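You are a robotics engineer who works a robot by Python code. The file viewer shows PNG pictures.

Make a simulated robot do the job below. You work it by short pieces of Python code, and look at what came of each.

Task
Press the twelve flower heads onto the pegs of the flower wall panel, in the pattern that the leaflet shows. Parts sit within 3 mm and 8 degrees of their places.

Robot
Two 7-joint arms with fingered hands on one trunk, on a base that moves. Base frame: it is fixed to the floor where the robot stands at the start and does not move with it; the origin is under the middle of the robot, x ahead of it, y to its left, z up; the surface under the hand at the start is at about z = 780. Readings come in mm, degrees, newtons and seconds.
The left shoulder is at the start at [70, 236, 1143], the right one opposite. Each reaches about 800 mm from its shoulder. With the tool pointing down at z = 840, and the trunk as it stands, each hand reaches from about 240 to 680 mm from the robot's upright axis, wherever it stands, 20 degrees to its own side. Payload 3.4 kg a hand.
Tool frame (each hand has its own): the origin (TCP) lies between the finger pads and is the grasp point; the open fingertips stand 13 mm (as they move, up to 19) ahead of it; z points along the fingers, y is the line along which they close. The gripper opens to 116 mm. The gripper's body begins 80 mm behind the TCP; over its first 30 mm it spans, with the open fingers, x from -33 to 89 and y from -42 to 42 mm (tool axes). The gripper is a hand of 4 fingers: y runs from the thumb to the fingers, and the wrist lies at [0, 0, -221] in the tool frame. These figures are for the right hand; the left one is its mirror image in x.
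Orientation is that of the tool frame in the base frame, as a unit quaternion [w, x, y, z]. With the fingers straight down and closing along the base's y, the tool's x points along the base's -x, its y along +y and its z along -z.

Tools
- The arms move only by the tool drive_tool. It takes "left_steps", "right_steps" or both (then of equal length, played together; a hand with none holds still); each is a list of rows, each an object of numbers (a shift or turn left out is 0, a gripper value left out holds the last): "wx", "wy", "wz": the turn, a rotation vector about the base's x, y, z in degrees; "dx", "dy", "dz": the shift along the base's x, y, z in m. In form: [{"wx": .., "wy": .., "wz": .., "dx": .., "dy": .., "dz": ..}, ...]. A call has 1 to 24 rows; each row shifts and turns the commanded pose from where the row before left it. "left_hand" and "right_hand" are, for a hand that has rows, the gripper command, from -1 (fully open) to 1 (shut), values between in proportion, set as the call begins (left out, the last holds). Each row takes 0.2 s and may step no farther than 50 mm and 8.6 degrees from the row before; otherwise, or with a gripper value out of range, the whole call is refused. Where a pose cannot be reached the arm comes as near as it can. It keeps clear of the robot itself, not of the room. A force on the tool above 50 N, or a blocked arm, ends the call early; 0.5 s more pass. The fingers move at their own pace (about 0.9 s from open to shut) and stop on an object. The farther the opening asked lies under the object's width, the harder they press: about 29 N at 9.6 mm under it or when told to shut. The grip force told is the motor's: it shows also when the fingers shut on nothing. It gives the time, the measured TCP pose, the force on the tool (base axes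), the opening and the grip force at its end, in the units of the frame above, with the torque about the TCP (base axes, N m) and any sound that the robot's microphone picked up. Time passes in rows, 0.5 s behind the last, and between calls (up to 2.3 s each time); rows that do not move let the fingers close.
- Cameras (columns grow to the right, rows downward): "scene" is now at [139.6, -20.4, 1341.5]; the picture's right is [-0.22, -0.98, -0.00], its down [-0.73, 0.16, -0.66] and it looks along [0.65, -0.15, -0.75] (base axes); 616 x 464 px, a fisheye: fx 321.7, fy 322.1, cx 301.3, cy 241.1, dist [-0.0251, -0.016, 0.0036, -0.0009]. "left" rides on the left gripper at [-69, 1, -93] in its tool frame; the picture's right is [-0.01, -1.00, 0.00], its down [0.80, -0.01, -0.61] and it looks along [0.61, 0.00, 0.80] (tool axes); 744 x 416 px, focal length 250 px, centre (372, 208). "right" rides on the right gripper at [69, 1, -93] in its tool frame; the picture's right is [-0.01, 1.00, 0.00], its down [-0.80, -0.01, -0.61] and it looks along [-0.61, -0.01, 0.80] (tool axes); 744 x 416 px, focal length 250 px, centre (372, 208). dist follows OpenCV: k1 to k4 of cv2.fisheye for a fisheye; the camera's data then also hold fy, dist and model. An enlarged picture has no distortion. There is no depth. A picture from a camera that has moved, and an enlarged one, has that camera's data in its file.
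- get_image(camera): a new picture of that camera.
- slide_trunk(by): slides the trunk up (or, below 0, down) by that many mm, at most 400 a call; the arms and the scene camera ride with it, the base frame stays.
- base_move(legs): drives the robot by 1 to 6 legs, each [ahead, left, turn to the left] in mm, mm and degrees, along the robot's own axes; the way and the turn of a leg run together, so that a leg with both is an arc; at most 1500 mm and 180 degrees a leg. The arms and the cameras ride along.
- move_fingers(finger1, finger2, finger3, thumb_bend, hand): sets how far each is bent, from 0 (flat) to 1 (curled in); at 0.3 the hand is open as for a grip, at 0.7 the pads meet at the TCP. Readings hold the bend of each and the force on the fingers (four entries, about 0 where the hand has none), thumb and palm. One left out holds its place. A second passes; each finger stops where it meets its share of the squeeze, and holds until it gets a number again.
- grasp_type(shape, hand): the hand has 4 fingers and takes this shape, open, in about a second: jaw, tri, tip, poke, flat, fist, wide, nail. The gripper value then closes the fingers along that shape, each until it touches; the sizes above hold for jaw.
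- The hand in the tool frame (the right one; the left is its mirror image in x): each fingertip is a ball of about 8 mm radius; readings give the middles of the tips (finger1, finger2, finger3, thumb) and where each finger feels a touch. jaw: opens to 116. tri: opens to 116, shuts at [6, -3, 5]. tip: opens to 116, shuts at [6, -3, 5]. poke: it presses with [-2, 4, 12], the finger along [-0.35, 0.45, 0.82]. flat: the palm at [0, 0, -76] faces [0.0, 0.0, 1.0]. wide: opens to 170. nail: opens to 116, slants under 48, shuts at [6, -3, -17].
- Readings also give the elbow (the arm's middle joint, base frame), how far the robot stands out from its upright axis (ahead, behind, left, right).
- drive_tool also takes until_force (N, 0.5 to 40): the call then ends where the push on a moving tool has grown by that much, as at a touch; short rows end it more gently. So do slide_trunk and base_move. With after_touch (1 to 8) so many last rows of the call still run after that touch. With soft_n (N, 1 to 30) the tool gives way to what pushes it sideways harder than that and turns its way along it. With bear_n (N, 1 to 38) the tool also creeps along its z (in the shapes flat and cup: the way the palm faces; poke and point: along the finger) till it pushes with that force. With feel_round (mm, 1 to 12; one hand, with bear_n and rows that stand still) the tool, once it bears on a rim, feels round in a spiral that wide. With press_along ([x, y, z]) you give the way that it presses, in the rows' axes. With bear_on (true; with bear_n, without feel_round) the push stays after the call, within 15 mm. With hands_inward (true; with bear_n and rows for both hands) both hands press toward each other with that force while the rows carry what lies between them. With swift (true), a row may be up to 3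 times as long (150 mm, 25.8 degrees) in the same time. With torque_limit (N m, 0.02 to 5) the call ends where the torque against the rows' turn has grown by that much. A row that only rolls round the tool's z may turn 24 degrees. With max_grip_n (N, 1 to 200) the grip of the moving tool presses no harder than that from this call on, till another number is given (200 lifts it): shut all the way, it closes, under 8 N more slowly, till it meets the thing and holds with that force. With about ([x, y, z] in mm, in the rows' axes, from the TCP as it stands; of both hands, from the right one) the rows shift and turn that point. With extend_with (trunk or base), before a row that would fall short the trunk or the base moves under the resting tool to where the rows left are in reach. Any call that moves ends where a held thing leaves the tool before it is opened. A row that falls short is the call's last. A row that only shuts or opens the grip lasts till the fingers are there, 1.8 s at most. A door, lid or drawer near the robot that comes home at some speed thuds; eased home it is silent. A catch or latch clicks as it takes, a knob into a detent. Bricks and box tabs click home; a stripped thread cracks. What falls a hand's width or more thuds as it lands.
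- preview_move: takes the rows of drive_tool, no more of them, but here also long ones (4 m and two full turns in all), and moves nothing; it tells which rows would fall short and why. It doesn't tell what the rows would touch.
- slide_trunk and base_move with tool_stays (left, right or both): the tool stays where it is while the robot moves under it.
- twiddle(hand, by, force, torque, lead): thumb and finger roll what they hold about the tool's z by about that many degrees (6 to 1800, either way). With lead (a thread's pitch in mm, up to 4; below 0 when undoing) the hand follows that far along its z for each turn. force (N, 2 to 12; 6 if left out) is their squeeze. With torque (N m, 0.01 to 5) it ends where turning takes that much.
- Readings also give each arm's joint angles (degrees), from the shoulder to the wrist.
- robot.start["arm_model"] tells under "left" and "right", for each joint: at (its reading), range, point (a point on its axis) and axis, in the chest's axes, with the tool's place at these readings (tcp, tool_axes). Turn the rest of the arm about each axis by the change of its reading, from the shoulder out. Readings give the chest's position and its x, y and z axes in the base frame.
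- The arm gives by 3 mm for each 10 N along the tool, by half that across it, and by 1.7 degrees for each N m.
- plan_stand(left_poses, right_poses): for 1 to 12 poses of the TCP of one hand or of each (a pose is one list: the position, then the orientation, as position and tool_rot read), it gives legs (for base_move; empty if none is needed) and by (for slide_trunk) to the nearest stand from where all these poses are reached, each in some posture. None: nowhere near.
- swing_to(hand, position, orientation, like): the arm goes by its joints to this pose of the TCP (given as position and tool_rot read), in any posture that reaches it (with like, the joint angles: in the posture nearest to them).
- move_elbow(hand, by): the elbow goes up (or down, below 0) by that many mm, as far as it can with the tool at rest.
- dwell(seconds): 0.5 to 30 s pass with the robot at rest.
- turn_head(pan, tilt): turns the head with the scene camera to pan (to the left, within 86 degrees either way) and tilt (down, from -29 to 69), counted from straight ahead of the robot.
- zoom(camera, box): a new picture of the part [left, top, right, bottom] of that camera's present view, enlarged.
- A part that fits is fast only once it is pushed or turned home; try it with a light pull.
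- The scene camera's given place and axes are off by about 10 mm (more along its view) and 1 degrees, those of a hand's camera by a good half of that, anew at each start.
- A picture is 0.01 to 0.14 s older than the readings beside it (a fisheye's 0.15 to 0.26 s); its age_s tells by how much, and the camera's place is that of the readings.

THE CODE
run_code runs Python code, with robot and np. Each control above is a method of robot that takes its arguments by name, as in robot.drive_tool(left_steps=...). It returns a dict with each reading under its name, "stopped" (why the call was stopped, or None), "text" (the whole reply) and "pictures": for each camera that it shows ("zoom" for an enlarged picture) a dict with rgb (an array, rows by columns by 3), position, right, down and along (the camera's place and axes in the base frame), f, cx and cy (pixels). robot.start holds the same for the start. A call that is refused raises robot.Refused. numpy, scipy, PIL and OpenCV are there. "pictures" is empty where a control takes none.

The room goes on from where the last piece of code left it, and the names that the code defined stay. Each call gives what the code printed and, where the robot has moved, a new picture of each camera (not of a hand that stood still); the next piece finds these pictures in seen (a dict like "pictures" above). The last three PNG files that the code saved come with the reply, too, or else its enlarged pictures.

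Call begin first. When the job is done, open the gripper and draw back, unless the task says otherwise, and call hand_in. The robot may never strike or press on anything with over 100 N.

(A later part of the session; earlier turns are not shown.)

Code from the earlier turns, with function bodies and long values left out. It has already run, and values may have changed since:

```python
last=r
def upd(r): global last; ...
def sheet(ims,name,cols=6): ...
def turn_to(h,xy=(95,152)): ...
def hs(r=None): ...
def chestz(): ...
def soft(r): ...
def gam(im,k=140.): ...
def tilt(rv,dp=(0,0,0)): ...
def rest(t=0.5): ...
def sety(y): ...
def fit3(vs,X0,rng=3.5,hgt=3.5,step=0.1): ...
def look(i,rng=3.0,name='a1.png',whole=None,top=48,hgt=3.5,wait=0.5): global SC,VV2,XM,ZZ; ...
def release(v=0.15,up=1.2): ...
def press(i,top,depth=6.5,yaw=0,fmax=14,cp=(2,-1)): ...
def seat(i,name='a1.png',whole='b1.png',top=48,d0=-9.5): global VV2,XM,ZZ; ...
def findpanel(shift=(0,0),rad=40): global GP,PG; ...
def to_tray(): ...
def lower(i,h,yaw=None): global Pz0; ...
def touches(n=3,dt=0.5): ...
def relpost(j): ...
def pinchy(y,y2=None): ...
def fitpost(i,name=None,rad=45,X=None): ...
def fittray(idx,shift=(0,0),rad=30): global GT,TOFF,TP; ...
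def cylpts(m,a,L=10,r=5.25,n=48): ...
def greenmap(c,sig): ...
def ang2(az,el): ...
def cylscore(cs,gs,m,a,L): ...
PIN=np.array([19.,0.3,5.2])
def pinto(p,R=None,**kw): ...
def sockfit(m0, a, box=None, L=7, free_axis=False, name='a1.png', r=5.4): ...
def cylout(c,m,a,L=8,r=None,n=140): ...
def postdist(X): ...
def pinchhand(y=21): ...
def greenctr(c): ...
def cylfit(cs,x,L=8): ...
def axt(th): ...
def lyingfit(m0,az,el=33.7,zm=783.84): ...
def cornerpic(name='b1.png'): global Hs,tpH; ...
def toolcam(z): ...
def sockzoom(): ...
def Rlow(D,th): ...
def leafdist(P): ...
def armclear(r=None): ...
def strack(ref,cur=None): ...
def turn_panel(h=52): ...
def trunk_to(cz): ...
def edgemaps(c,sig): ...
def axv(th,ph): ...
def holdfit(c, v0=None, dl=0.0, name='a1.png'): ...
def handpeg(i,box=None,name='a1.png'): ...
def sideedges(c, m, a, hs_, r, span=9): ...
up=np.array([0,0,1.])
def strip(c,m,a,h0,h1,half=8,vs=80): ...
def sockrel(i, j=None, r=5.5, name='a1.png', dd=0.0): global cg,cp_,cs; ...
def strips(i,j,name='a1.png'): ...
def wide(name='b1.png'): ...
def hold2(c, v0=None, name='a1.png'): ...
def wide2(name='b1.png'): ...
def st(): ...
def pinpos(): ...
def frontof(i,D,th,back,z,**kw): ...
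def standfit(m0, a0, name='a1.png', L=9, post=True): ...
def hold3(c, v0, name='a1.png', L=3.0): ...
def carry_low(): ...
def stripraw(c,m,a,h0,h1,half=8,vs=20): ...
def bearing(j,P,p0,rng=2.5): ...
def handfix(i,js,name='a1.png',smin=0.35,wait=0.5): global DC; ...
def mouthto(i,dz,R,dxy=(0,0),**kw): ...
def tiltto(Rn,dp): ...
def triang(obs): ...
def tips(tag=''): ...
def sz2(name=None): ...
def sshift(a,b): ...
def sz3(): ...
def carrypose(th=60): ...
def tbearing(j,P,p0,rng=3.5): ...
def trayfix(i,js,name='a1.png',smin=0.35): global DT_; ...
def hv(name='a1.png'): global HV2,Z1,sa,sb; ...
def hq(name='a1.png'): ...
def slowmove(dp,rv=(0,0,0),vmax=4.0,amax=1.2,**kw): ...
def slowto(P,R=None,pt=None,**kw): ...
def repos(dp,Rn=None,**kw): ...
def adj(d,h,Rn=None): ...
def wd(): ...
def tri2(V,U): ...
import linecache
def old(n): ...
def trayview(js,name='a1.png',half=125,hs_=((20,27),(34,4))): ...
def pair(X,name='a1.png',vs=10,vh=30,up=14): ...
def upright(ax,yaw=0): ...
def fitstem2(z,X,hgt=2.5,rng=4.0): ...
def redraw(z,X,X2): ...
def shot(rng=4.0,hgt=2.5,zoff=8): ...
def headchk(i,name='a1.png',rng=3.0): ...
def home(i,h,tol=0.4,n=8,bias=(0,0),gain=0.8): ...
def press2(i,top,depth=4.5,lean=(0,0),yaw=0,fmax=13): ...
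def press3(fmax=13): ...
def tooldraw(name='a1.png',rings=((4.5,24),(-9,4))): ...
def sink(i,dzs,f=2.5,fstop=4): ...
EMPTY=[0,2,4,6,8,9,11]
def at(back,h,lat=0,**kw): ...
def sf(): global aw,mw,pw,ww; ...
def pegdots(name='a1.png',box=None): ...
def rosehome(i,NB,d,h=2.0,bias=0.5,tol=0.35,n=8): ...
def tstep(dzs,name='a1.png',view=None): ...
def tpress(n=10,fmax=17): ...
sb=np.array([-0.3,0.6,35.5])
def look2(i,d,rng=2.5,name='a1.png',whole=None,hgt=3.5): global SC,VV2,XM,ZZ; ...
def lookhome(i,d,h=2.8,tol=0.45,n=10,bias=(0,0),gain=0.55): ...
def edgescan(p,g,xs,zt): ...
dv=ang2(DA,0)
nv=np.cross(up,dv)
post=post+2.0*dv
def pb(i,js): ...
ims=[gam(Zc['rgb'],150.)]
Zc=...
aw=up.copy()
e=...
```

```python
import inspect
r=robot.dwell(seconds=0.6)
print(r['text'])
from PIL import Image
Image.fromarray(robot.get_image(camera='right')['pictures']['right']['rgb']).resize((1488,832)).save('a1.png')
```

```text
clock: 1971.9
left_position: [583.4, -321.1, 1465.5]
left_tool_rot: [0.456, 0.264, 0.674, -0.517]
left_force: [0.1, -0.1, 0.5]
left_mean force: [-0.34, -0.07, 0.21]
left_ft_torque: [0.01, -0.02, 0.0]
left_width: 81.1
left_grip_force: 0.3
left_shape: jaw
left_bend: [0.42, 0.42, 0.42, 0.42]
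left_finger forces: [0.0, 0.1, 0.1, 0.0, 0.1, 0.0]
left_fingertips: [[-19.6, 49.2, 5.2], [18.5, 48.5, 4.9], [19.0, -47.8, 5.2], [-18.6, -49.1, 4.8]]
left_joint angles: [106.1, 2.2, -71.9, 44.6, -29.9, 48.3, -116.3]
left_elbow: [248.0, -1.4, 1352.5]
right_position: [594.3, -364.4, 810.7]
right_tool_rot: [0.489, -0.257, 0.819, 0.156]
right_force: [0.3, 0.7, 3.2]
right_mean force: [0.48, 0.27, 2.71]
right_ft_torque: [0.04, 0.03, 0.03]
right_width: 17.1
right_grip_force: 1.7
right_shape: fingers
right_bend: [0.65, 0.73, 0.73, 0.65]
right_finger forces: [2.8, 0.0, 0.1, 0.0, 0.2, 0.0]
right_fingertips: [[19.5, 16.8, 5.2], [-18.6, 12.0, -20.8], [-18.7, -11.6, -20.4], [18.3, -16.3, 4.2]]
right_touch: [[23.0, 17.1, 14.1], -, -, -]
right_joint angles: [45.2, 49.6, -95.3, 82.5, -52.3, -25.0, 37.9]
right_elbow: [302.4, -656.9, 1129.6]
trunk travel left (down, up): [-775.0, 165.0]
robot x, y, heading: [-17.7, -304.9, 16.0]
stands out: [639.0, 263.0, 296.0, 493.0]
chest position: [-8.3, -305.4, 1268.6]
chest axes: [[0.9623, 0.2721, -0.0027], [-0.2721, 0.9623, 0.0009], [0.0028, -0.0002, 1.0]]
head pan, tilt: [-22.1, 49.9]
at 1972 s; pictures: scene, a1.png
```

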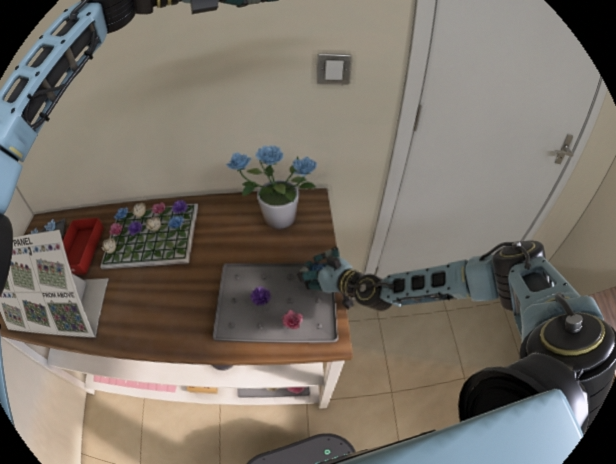

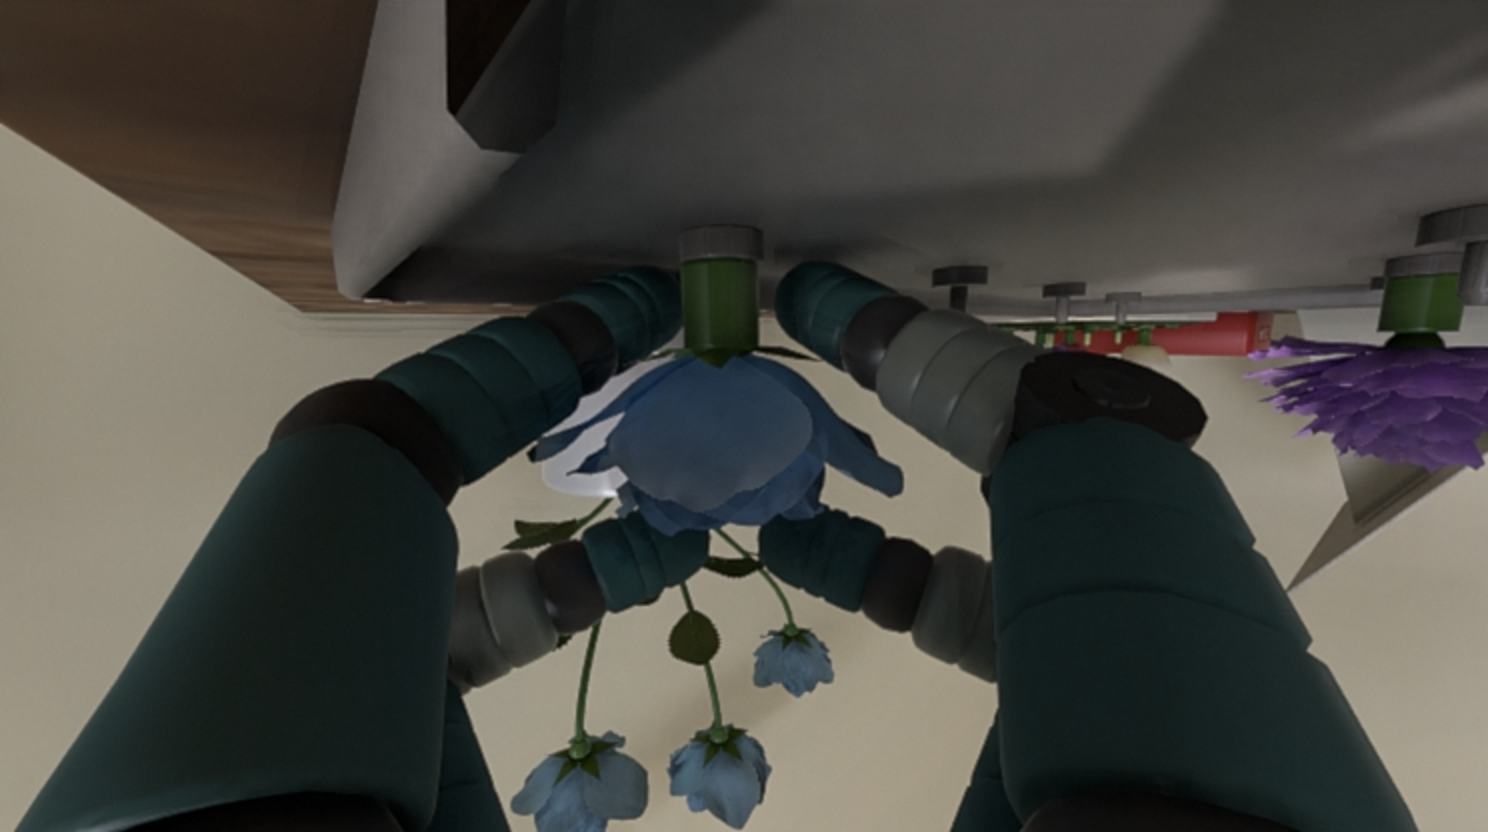

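```python
print(dv,nv,PIN,pinpos(),post)
upd(robot.slide_trunk(by=2.5));hs()
print(last['right_force'],last['right_finger forces'],pinpos())
r=slowmove(-11*dv,vmax=2.5,until_force=4);hs();print(r['stopped'],last['right_force'],last['right_finger forces'],pinpos())
Image.fromarray(robot.get_image(camera='right')['pictures']['right']['rgb']).resize((1488,832)).save('a1.png')
```

```text
[0.82 0.57 0.  ] [-0.57  0.82  0.  ] [19.   0.3  5.2] [ 590.48 -366.64  791.5 ] [ 572.11 -380.65  787.5 ]
w 17.1 g 0.1 ff [0.0, 0.0, 0.0, 0.1, 0.0, 0.1] tips [[19.5, 16.8, 5.2], [-18.6, 12.0, -20.8], [-18.7, -11.6, -20.4], [18.3, -16.3, 4.2]] touch None
[0.1, -0.4, 0.4] [0.0, 0.0, 0.0, 0.1, 0.0, 0.1] [ 591.59 -366.27  793.51]
w 17.1 g 0.0 ff [0.0, 0.1, 0.0, 0.1, 0.0, 0.0] tips [[19.5, 16.8, 5.2], [-18.6, 12.0, -20.8], [-18.7, -11.6, -20.4], [18.3, -16.3, 4.2]] touch None
None [0.3, -0.7, 0.0] [0.0, 0.1, 0.0, 0.1, 0.0, 0.0] [ 582.49 -372.67  794.21]
at 1975 s; pictures: scene, right, a1.png
```

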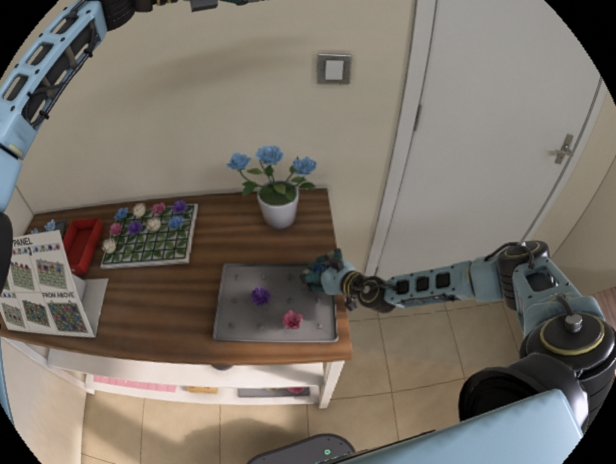

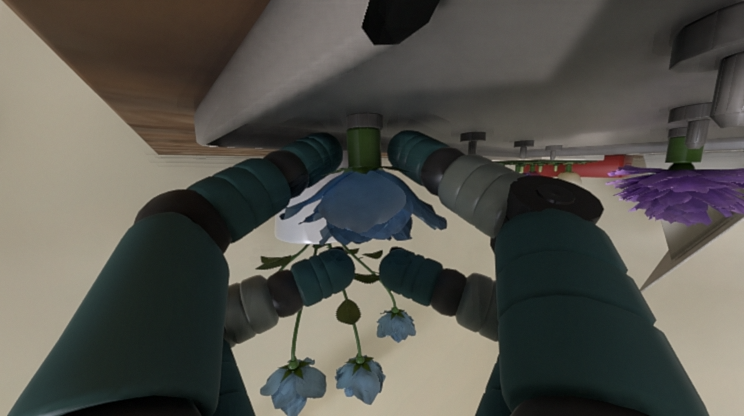

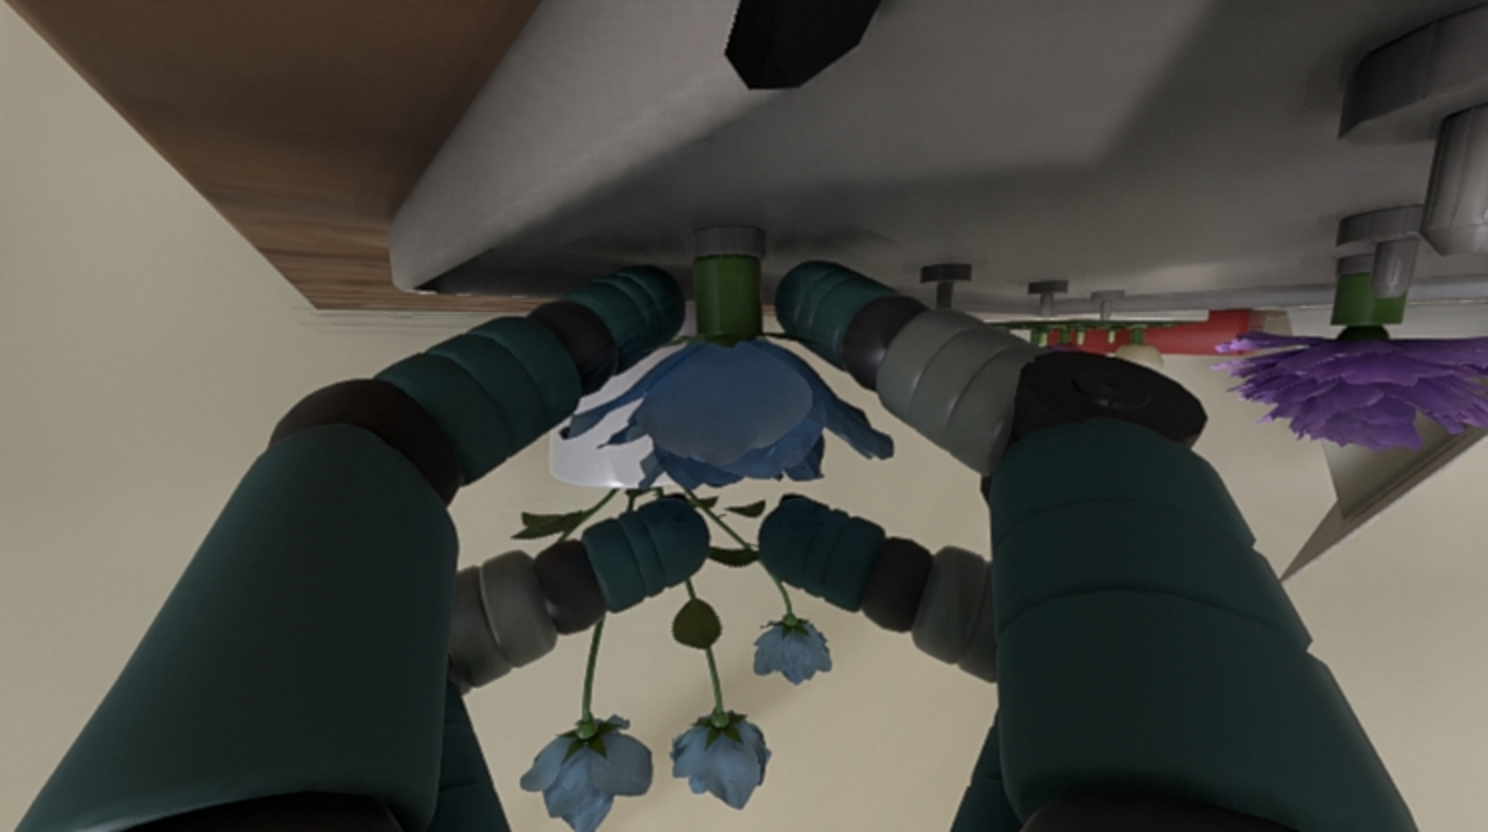

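```python
r=slowmove(-15*dv+[0,0,0.3],vmax=2.5,until_force=4);hs();print(r['stopped'],last['right_force'],pinpos())
mw=np.array([572,-379.5,786.8]);aw=np.array([0,0,1.])
c_=sf();print(c_)
```

```text
w 17.1 g 0.0 ff [0.0, 0.0, 0.1, 0.0, 0.0, 0.0] tips [[19.5, 16.8, 5.2], [-18.6, 12.0, -20.8], [-18.7, -11.6, -20.4], [18.3, -16.3, 4.2]] touch None
None [-0.1, -0.3, 0.5] [ 570.04 -382.36  793.79]
stand v [-0.9   1.01  1.19  0.5   0.92] score 0.83 mouth [ 573.59 -379.51  787.64] axis [0.02 0.   1.  ] pinch-mouth [-4.55 -2.9   6.58]
axis dv 0.02 nv -0.01 | dl -5.89 lat 0.29 h 6.49 theta_rel 62.8
[4.35 2.68 0.43]
at 1977 s; pictures: scene, right, c1.png
```

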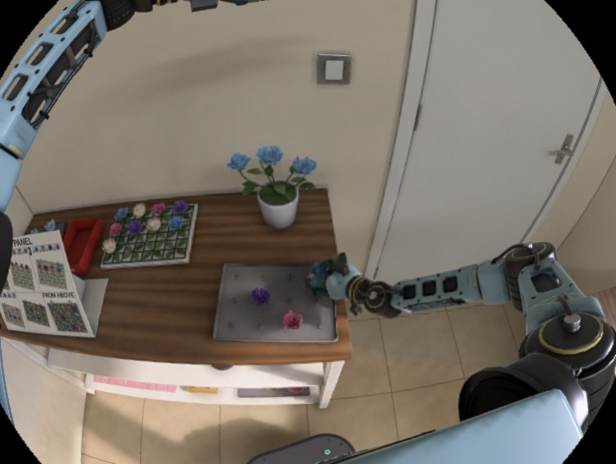

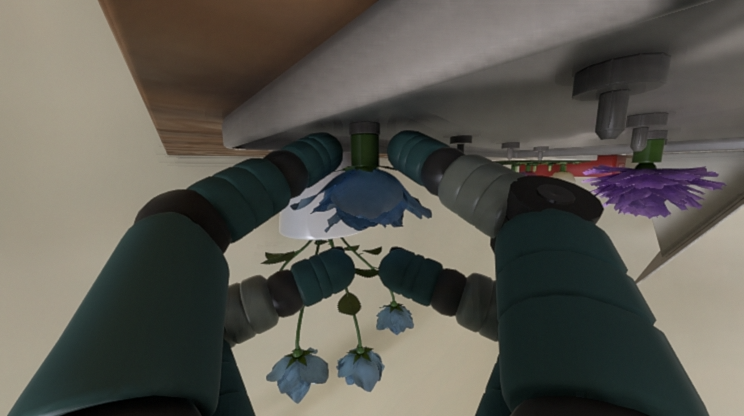

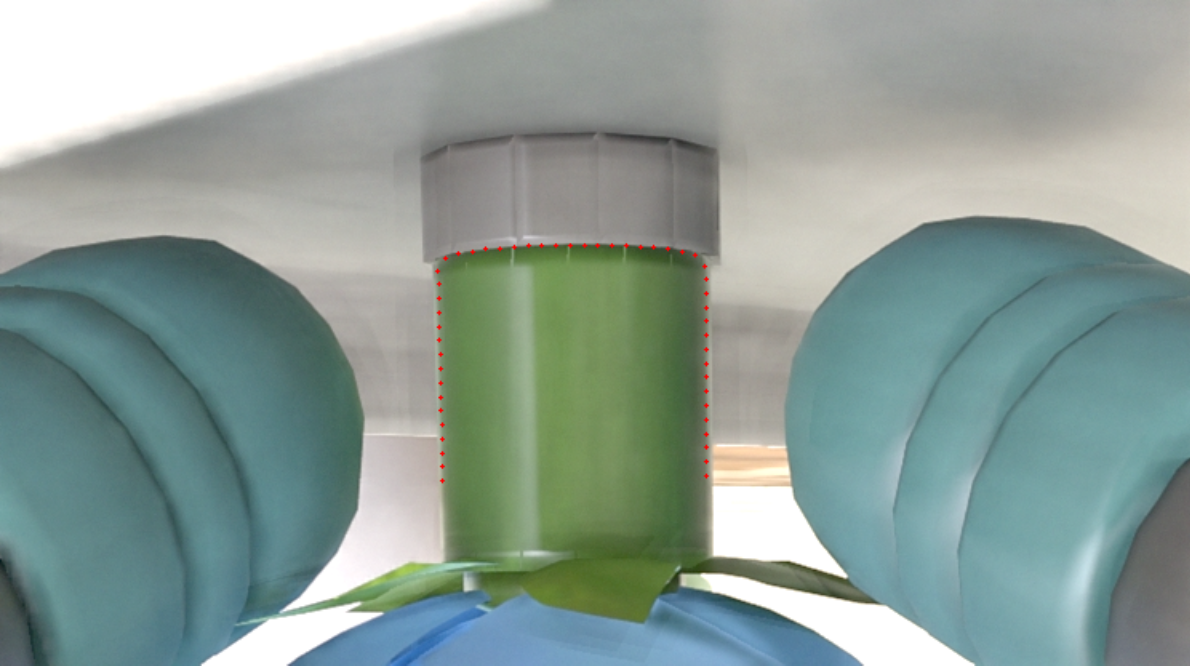

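```python
r=slowmove(3.4*dv+[0,0,0.5]-0.29*np.cross(aw,ww),vmax=1.5);hs()
mw0=mw.copy();c_=sf();print(c_)
try: pb(3,[2,1,0,6,7])
except Exception as e: print(e)
```

```text
w 17.1 g 0.0 ff [0.0, 0.0, 0.1, 0.0, 0.0, 0.0] tips [[19.5, 16.8, 5.2], [-18.6, 12.0, -20.8], [-18.7, -11.6, -20.4], [18.3, -16.3, 4.2]] touch None
stand v [ 0.56 -0.38  0.2  -0.12 -0.34] score 0.85 mouth [ 573.41 -378.96  787.24] axis [0.01 0.   1.  ] pinch-mouth [-2.14 -0.8   6.57]
axis dv 0.01 nv -0.01 | dl -2.68 lat 0.62 h 6.54 theta_rel 62.3
[1.9  0.57 0.43]
   bearings [(3, 0.1, 0.48), (2, -0.34, 0.69), (1, -0.5, 0.43), (0, -0.6, 0.44), (6, -0.34, 0.65), (7, -0.36, 0.66)] res [-0.05  0.1   0.07  0.01 -0.13  0.03] e [-0.33 -0.46  0.16]
   post in FK [ 570.41 -380.94  786.8 ] dist 95.79
   by bearings: dl 0.99 lat 0.47
at 1979 s; pictures: scene, c1.png, b1.png
```

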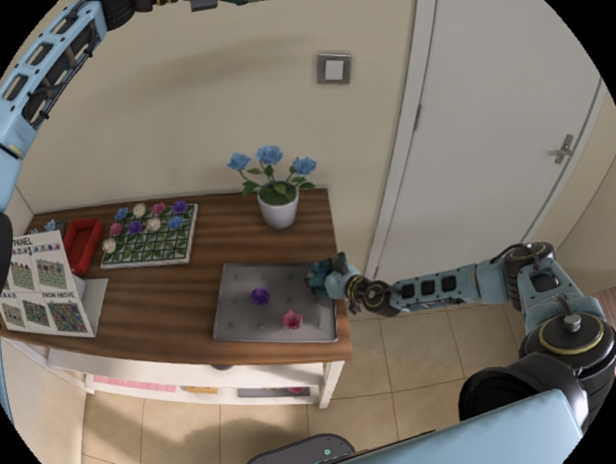

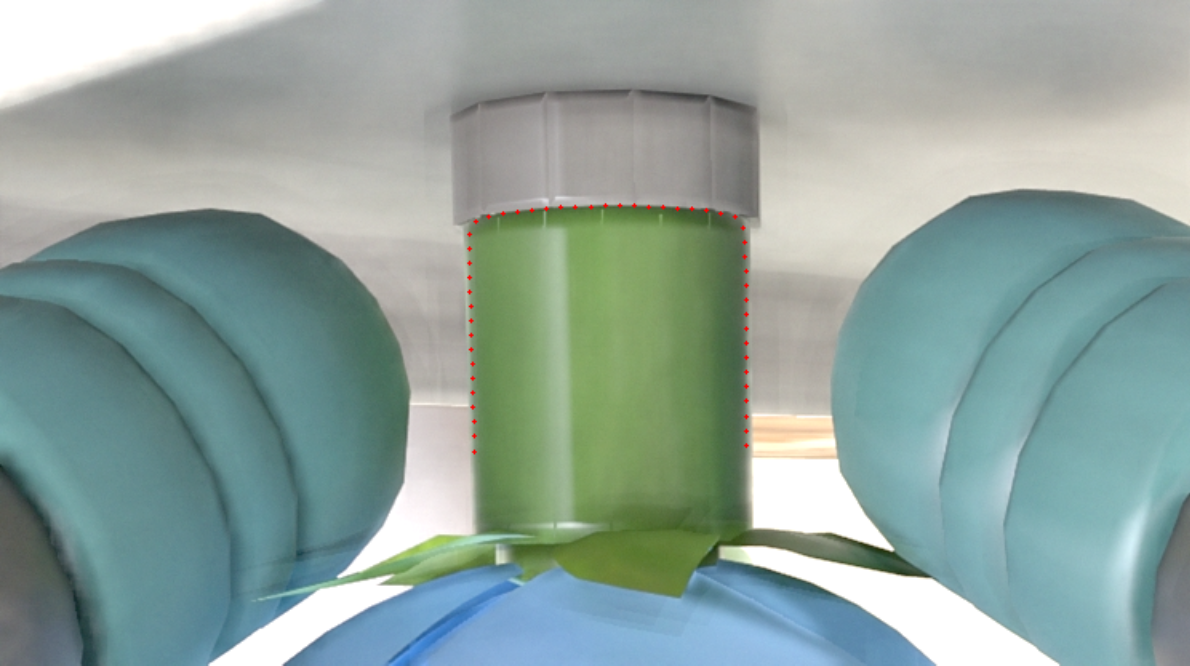

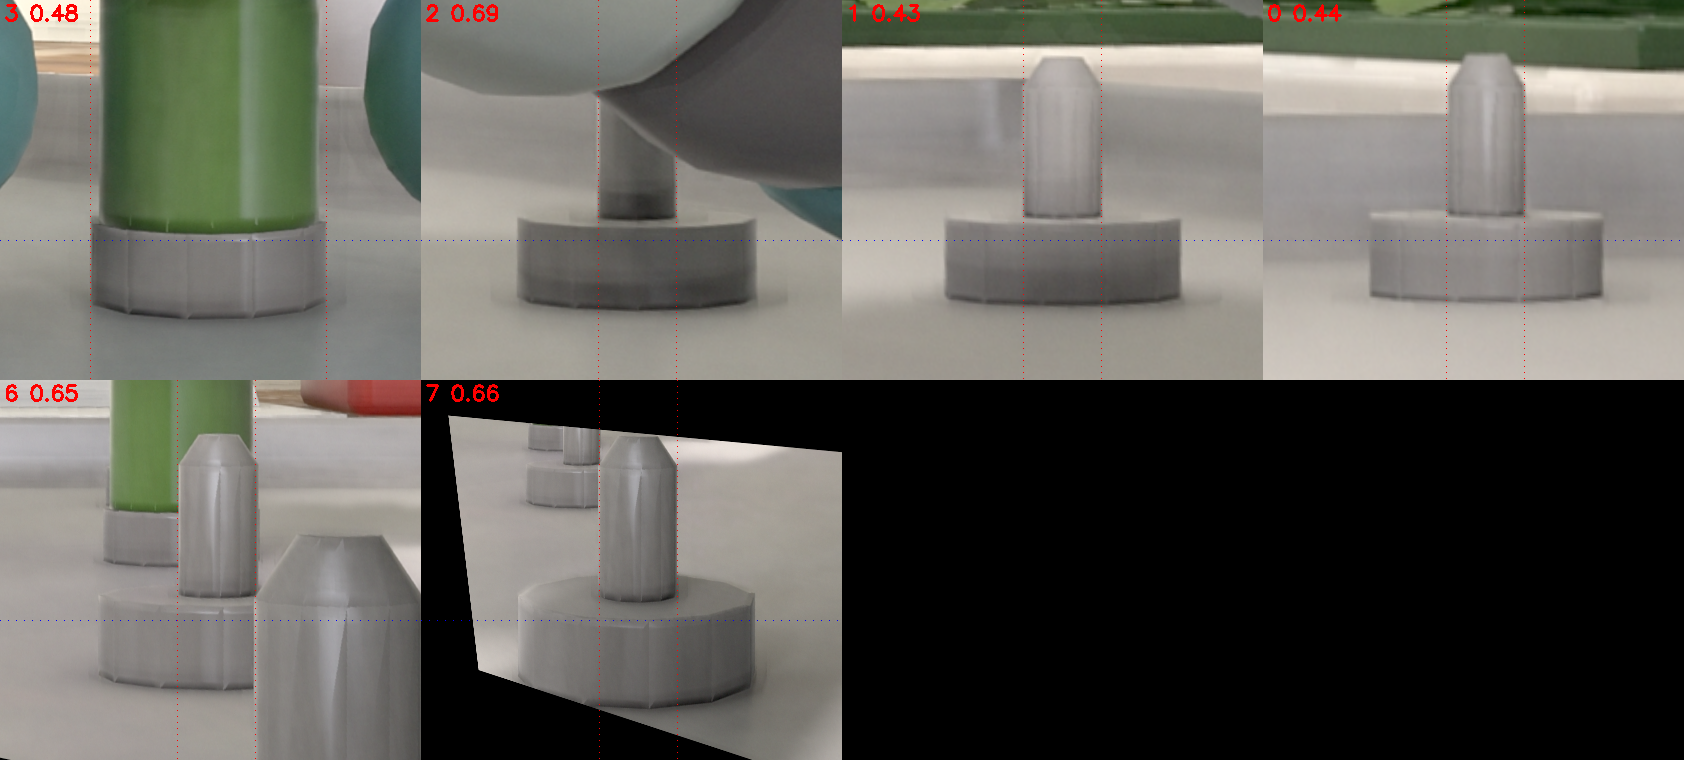

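```python
p1=pinpos()
r=slowmove(-0.6*dv+[0,0,0.4]-0.55*nv,vmax=0.6);hs();rest()
e=pinpos()-p1;print('moved dv %.2f nv %.2f z %.2f'%(e@dv,e@nv,e[2]))
c_=sf()
pb(3,[2,1,0,6,7])
```

```text
w 17.1 g 0.1 ff [0.0, 0.1, 0.0, 0.1, 0.1, 0.0] tips [[19.5, 16.8, 5.2], [-18.6, 12.0, -20.8], [-18.7, -11.6, -20.4], [18.3, -16.3, 4.2]] touch None
moved dv 1.40 nv -1.84 z 0.60
stand v [-0.56  0.05  0.61 -0.81 -0.49] score 0.84 mouth [ 574.23 -379.09  787.2 ] axis [-0.    0.01  1.  ] pinch-mouth [-2.19 -1.47  7.62]
axis dv 0.00 nv 0.01 | dl -3.05 lat -0.01 h 7.61 theta_rel 61.8
   bearings [(3, -0.56, 0.47), (2, -0.96, 0.77), (1, -1.16, 0.48), (0, -1.34, 0.5), (6, -0.74, 0.58), (7, -0.74, 0.69)] res [-0.04  0.08  0.07  0.05 -0.16  0.03] e [-0.54  0.05  0.27]
   post in FK [ 571.07 -381.18  786.8 ] dist 96.01
   by bearings: dl 0.76 lat -0.05
at 1981 s; pictures: scene, c1.png, b1.png
```

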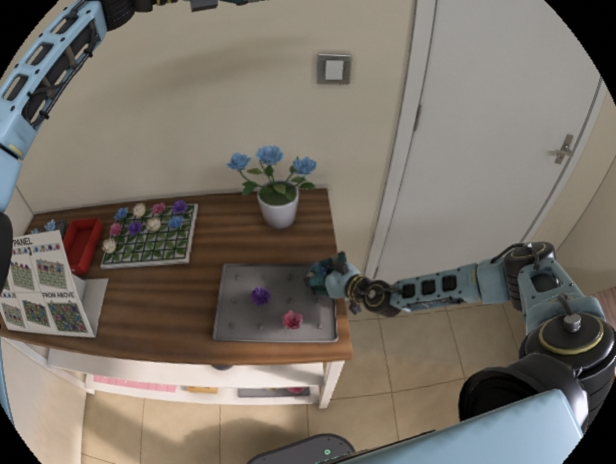

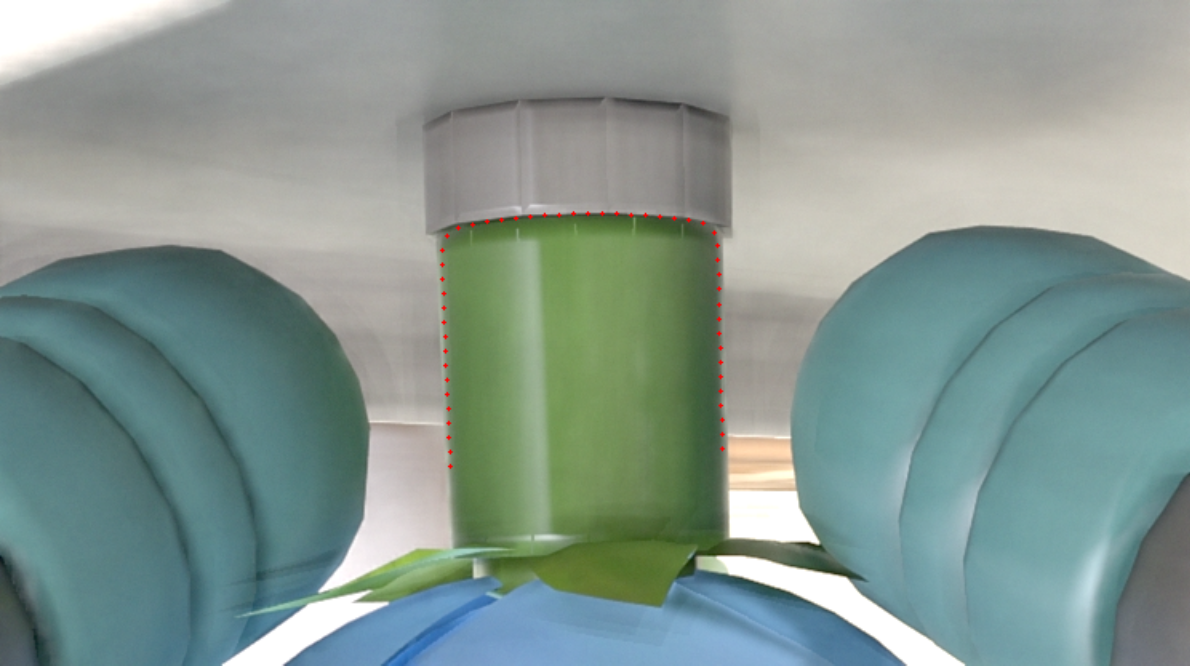

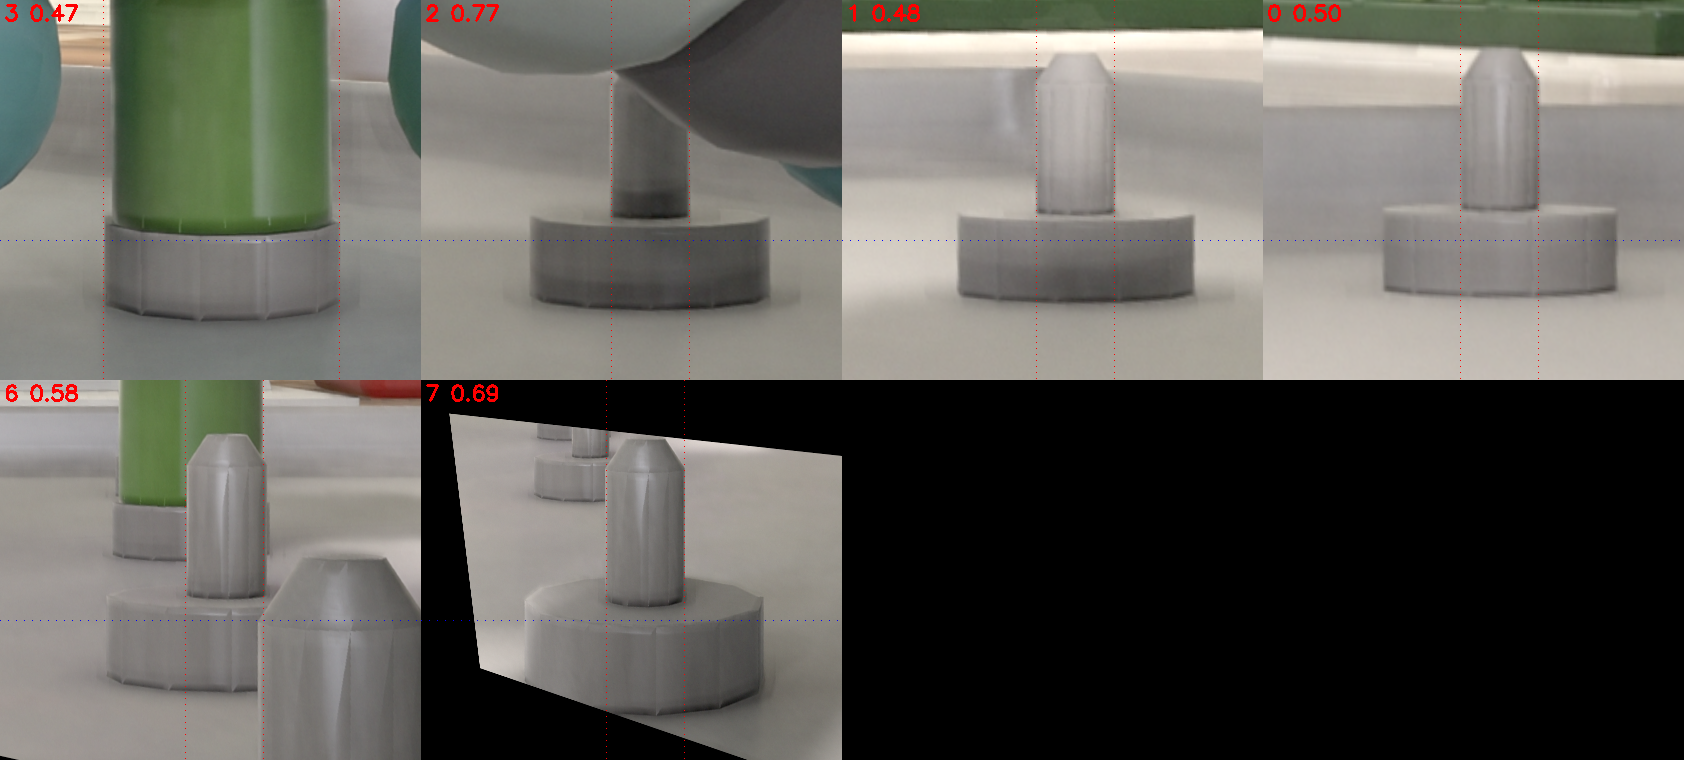

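```python
upd(robot.slide_trunk(by=-0.5))
upd(robot.drive_tool(right_steps=[{}],max_grip_n=4));hs()
pinchy(13.5);pinchy(12);pinchy(10.2);rest()
HV2=np.array([7.0,0.3,62,0,-0.5]);hq()
```

```text
w 17.1 g 0.1 ff [0.0, 0.0, 0.0, 0.1, 0.0, 0.1] tips [[19.5, 16.8, 5.2], [-18.6, 12.0, -20.8], [-18.7, -11.6, -20.4], [18.3, -16.3, 4.2]] touch None
w 13.3 g 0.0 ff [0.1, 0.0, 0.1, 0.1, 0.0, 0.0] tips [[18.8, 14.3, 4.4], [-18.6, 12.0, -20.8], [-18.7, -11.6, -20.4], [17.8, -13.0, 4.9]] touch None
w 9.9 g 1.5 ff [1.2, 0.1, 0.0, 0.1, 1.1, 0.0] tips [[18.5, 12.4, 4.5], [-18.6, 12.0, -20.8], [-18.7, -11.6, -20.4], [19.1, -11.7, 5.5]] touch [[17.6, 5.9, 5.0], None, None, [19.0, -5.2, 4.7]]
w 8.1 g 1.9 ff [2.0, 0.1, 0.0, 0.1, 2.6, 0.0] tips [[18.5, 12.4, 4.5], [-18.6, 12.0, -20.8], [-18.7, -11.6, -20.4], [17.8, -9.4, 3.0]] touch [[16.8, 7.0, 4.6], None, None, [19.0, -4.0, 4.0]]
w 8.1 g 1.8 ff [1.9, 0.1, 0.0, 0.0, 2.6, 0.0] tips [[18.5, 12.4, 4.5], [-18.6, 12.0, -20.8], [-18.7, -11.6, -20.4], [17.8, -9.4, 3.0]] touch [[18.0, 7.0, 4.5], None, None, [18.4, -3.6, 3.4]]
   hold h0 7.47 y 1.46 theta 64.2 roll 3.4 dl -0.89 score 0.67 mouth [25.03  1.02  8.64]
at 1985 s; pictures: scene, right, a1.png
```

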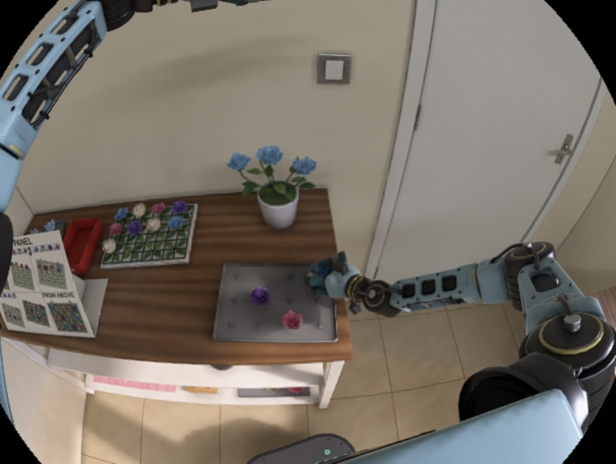

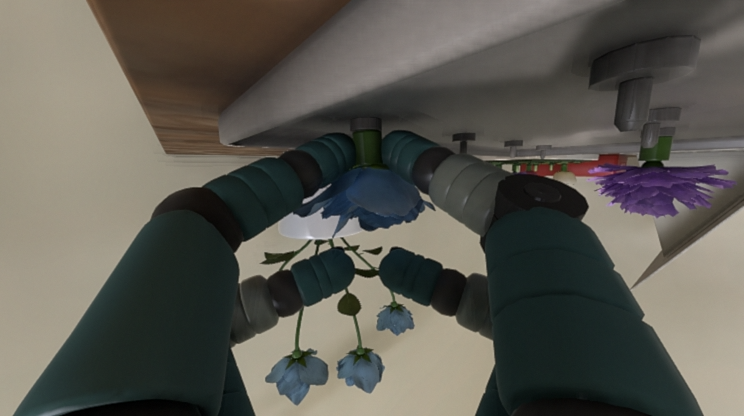

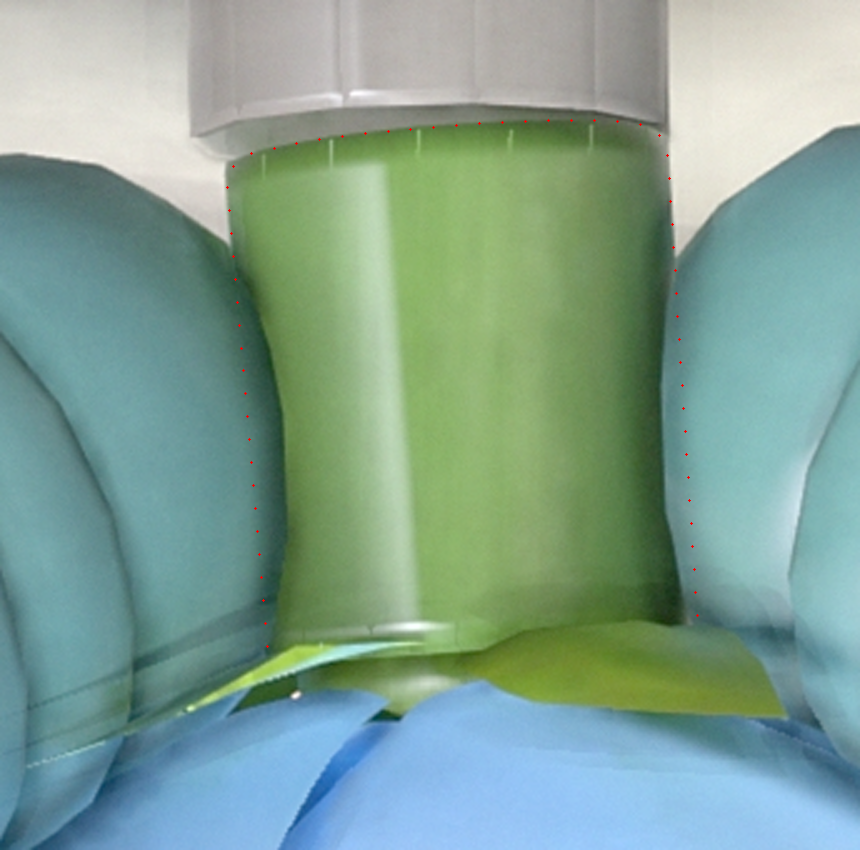

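```python
upd(robot.slide_trunk(by=4));rest();hq('b1.png')
upd(robot.slide_trunk(by=7));rest();hq('a1.png')
print(last['right_force'])
```

```text
w 8.1 g 2.1 ff [2.0, 0.1, 0.1, 0.0, 2.2, 0.1] tips [[18.5, 12.4, 4.5], [-18.6, 12.0, -20.8], [-18.7, -11.6, -20.4], [17.8, -9.4, 3.0]] touch [[17.4, 6.7, 5.5], None, None, [19.1, -3.7, 3.7]]
   hold h0 7.54 y 1.59 theta 64.0 roll 3.5 dl -2.16 score 0.69 mouth [24.52  1.14  9.84]
w 8.1 g 2.6 ff [2.1, 0.1, 0.0, 0.0, 2.1, 0.0] tips [[18.5, 12.4, 4.5], [-18.6, 12.0, -20.8], [-18.7, -11.6, -20.4], [17.8, -9.4, 3.0]] touch [[18.3, 6.6, 5.2], None, None, [19.3, -4.6, 3.5]]
   hold h0 7.36 y 1.78 theta 64.6 roll 3.2 dl -0.91 score 0.76 mouth [24.94  1.37  8.57]
[0.0, -0.6, -1.2]
at 1988 s; pictures: scene, right, left, b1.png, a1.png
```

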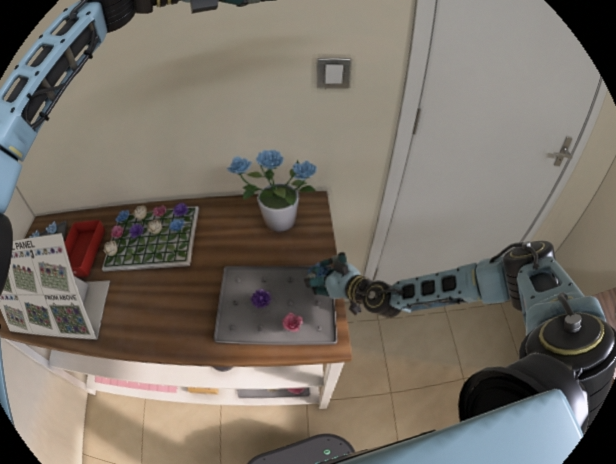

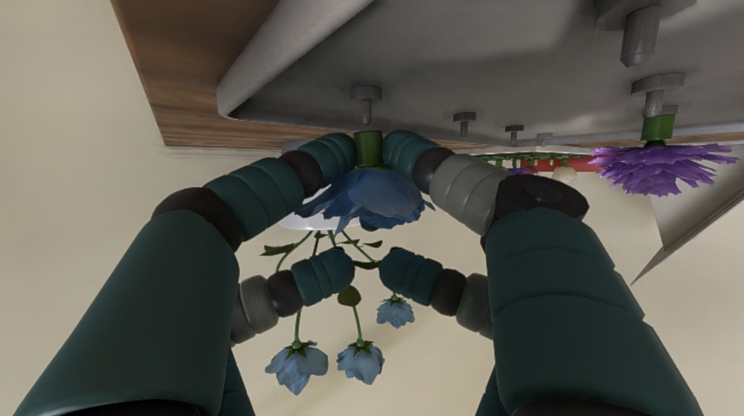

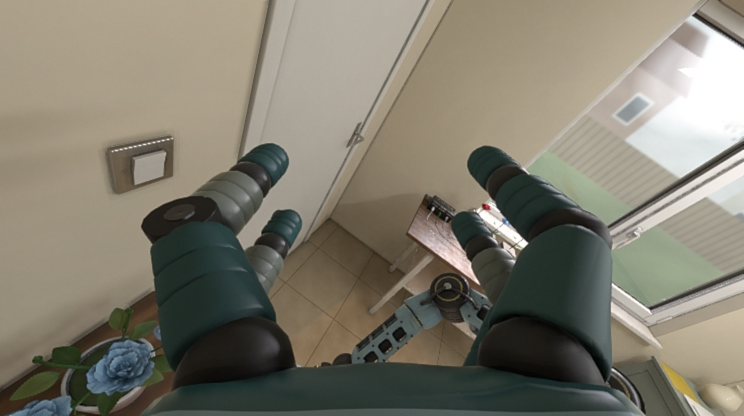

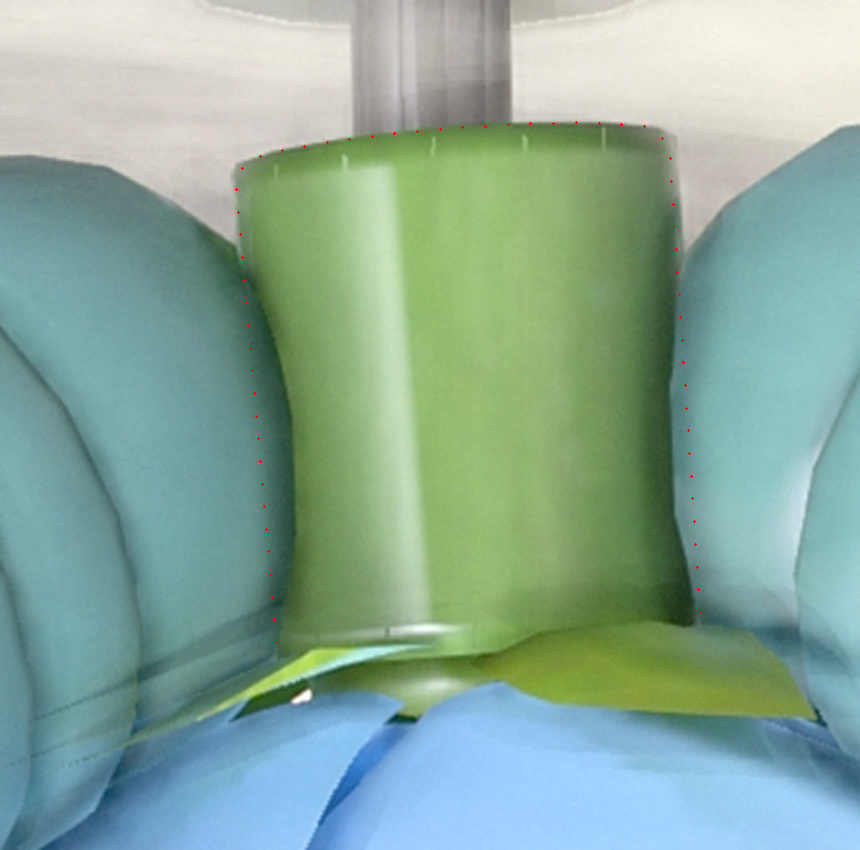

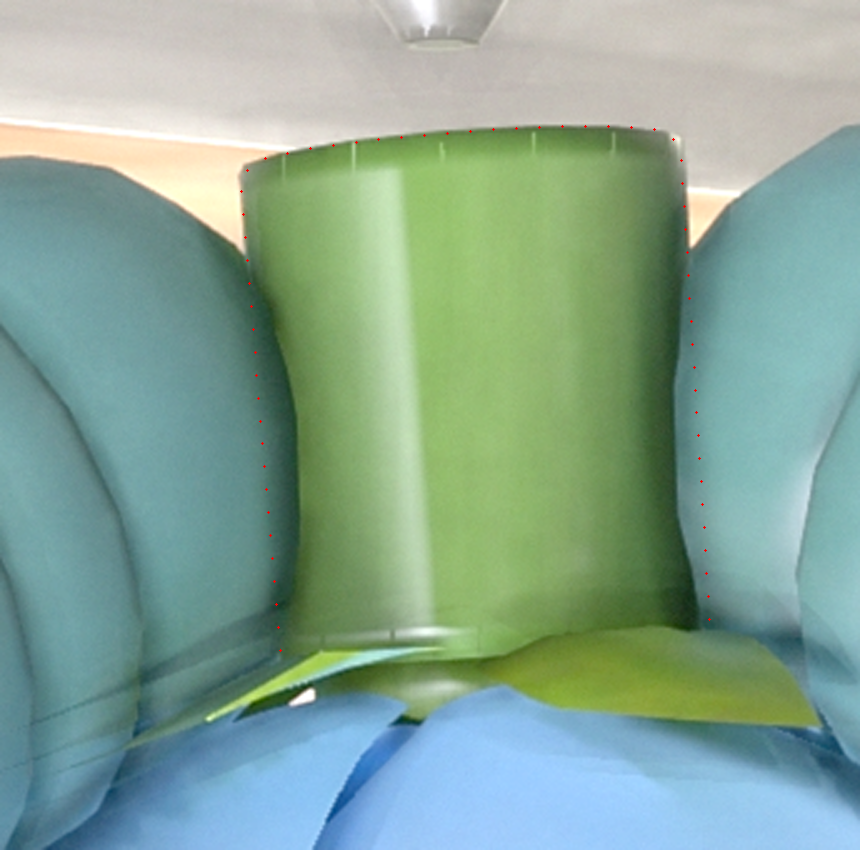

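```python
upd(robot.slide_trunk(by=40));rest(1.5);hq('a1.png')
EMPTY.append(3)
```

```text
w 8.1 g 2.7 ff [2.1, 0.0, 0.1, 0.0, 2.1, 0.0] tips [[18.5, 12.4, 4.5], [-18.6, 12.0, -20.8], [-18.7, -11.6, -20.4], [17.8, -9.4, 3.0]] touch [[18.1, 7.0, 4.4], None, None, [18.6, -3.5, 4.4]]
   hold h0 7.33 y 1.78 theta 64.1 roll 2.8 dl -0.86 score 0.77 mouth [24.92  1.42  8.57]
at 1991 s; pictures: scene, right, left, a1.png
```

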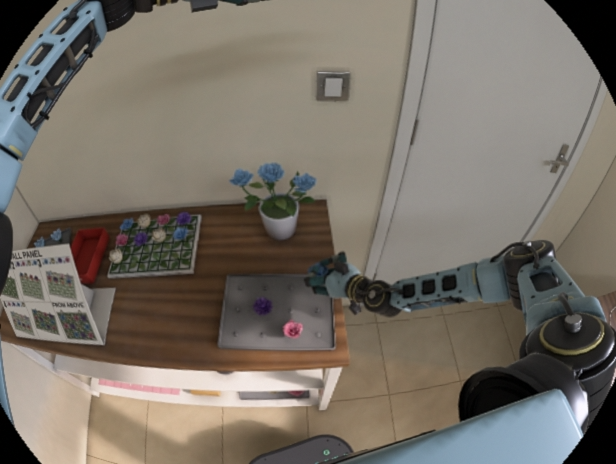

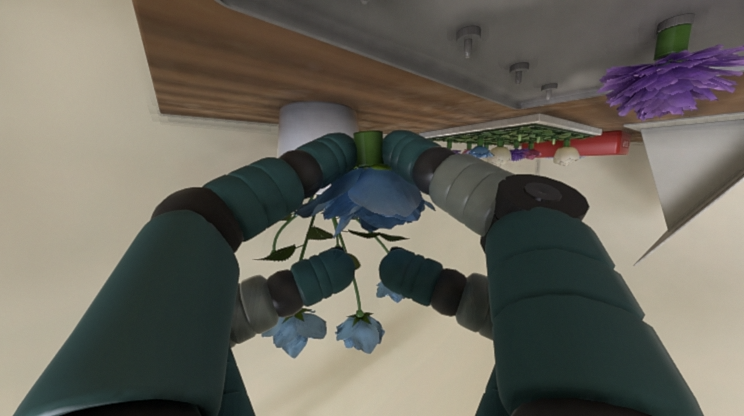

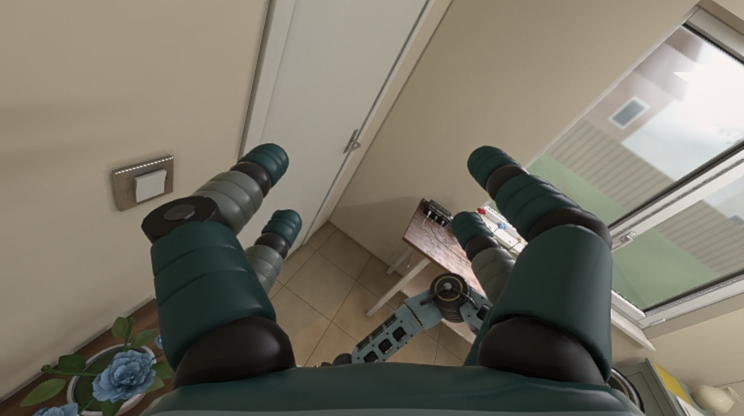

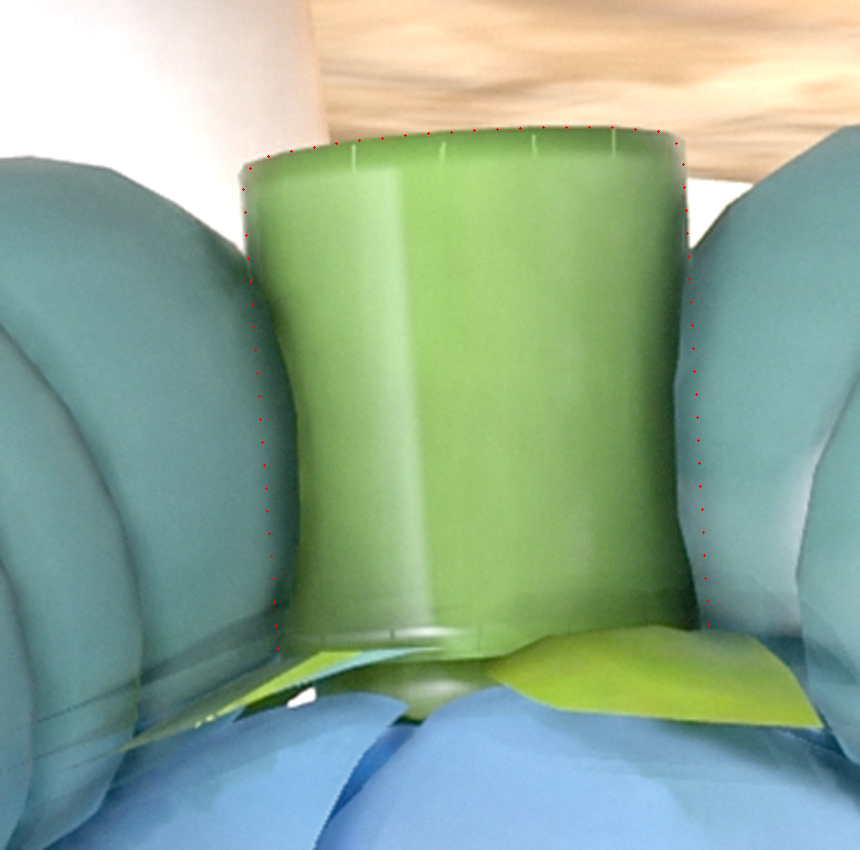

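```python
ns=sorted(int(k[4:]) for k in linecache.cache if k.startswith('code') and k[4:].isdigit())
sb0=sb.copy();HV0=HV2.copy()
soft(upd(robot.slide_trunk(by=35.)));print(pinpos(),chestz())
soft(turn_to(16,xy=(95,215)));hq();print(pinpos(),last['robot x, y, heading']);armclear()
upd(robot.turn_head(pan=-22,tilt=50))
```

```text
[ 573.39 -379.91  879.6 ] 1355.5
base [103.4, 206.1, 15.7] None ['right_touch: [[18.5, 6.5, 5.2], -, -, [19.3, -3.5, 3.2]]']
w 8.1 g 2.0 ff [2.1, 0.0, 0.1, 0.0, 1.9, 0.0] tips [[18.5, 12.4, 4.5], [-18.6, 12.0, -20.8], [-18.7, -11.6, -20.4], [17.8, -9.4, 3.0]] touch [[18.5, 6.5, 5.2], None, None, [19.3, -3.5, 3.2]]
   hold h0 7.33 y 1.80 theta 65.3 roll 3.0 dl -0.45 score 0.84 mouth [25.16  1.42  8.07]
[687.39 133.33 880.51] [103.4, 206.1, 15.7]
   elbow [ 412.2 -159.7 1220.3] wrist [ 532.   24. 1004.] forearm-leaflet 198 joints [44.2, 53.3, -96.4, 87.3, -53.4, -27.3, 38.1]
at 1996 s; pictures: scene, right, left, a1.png
```

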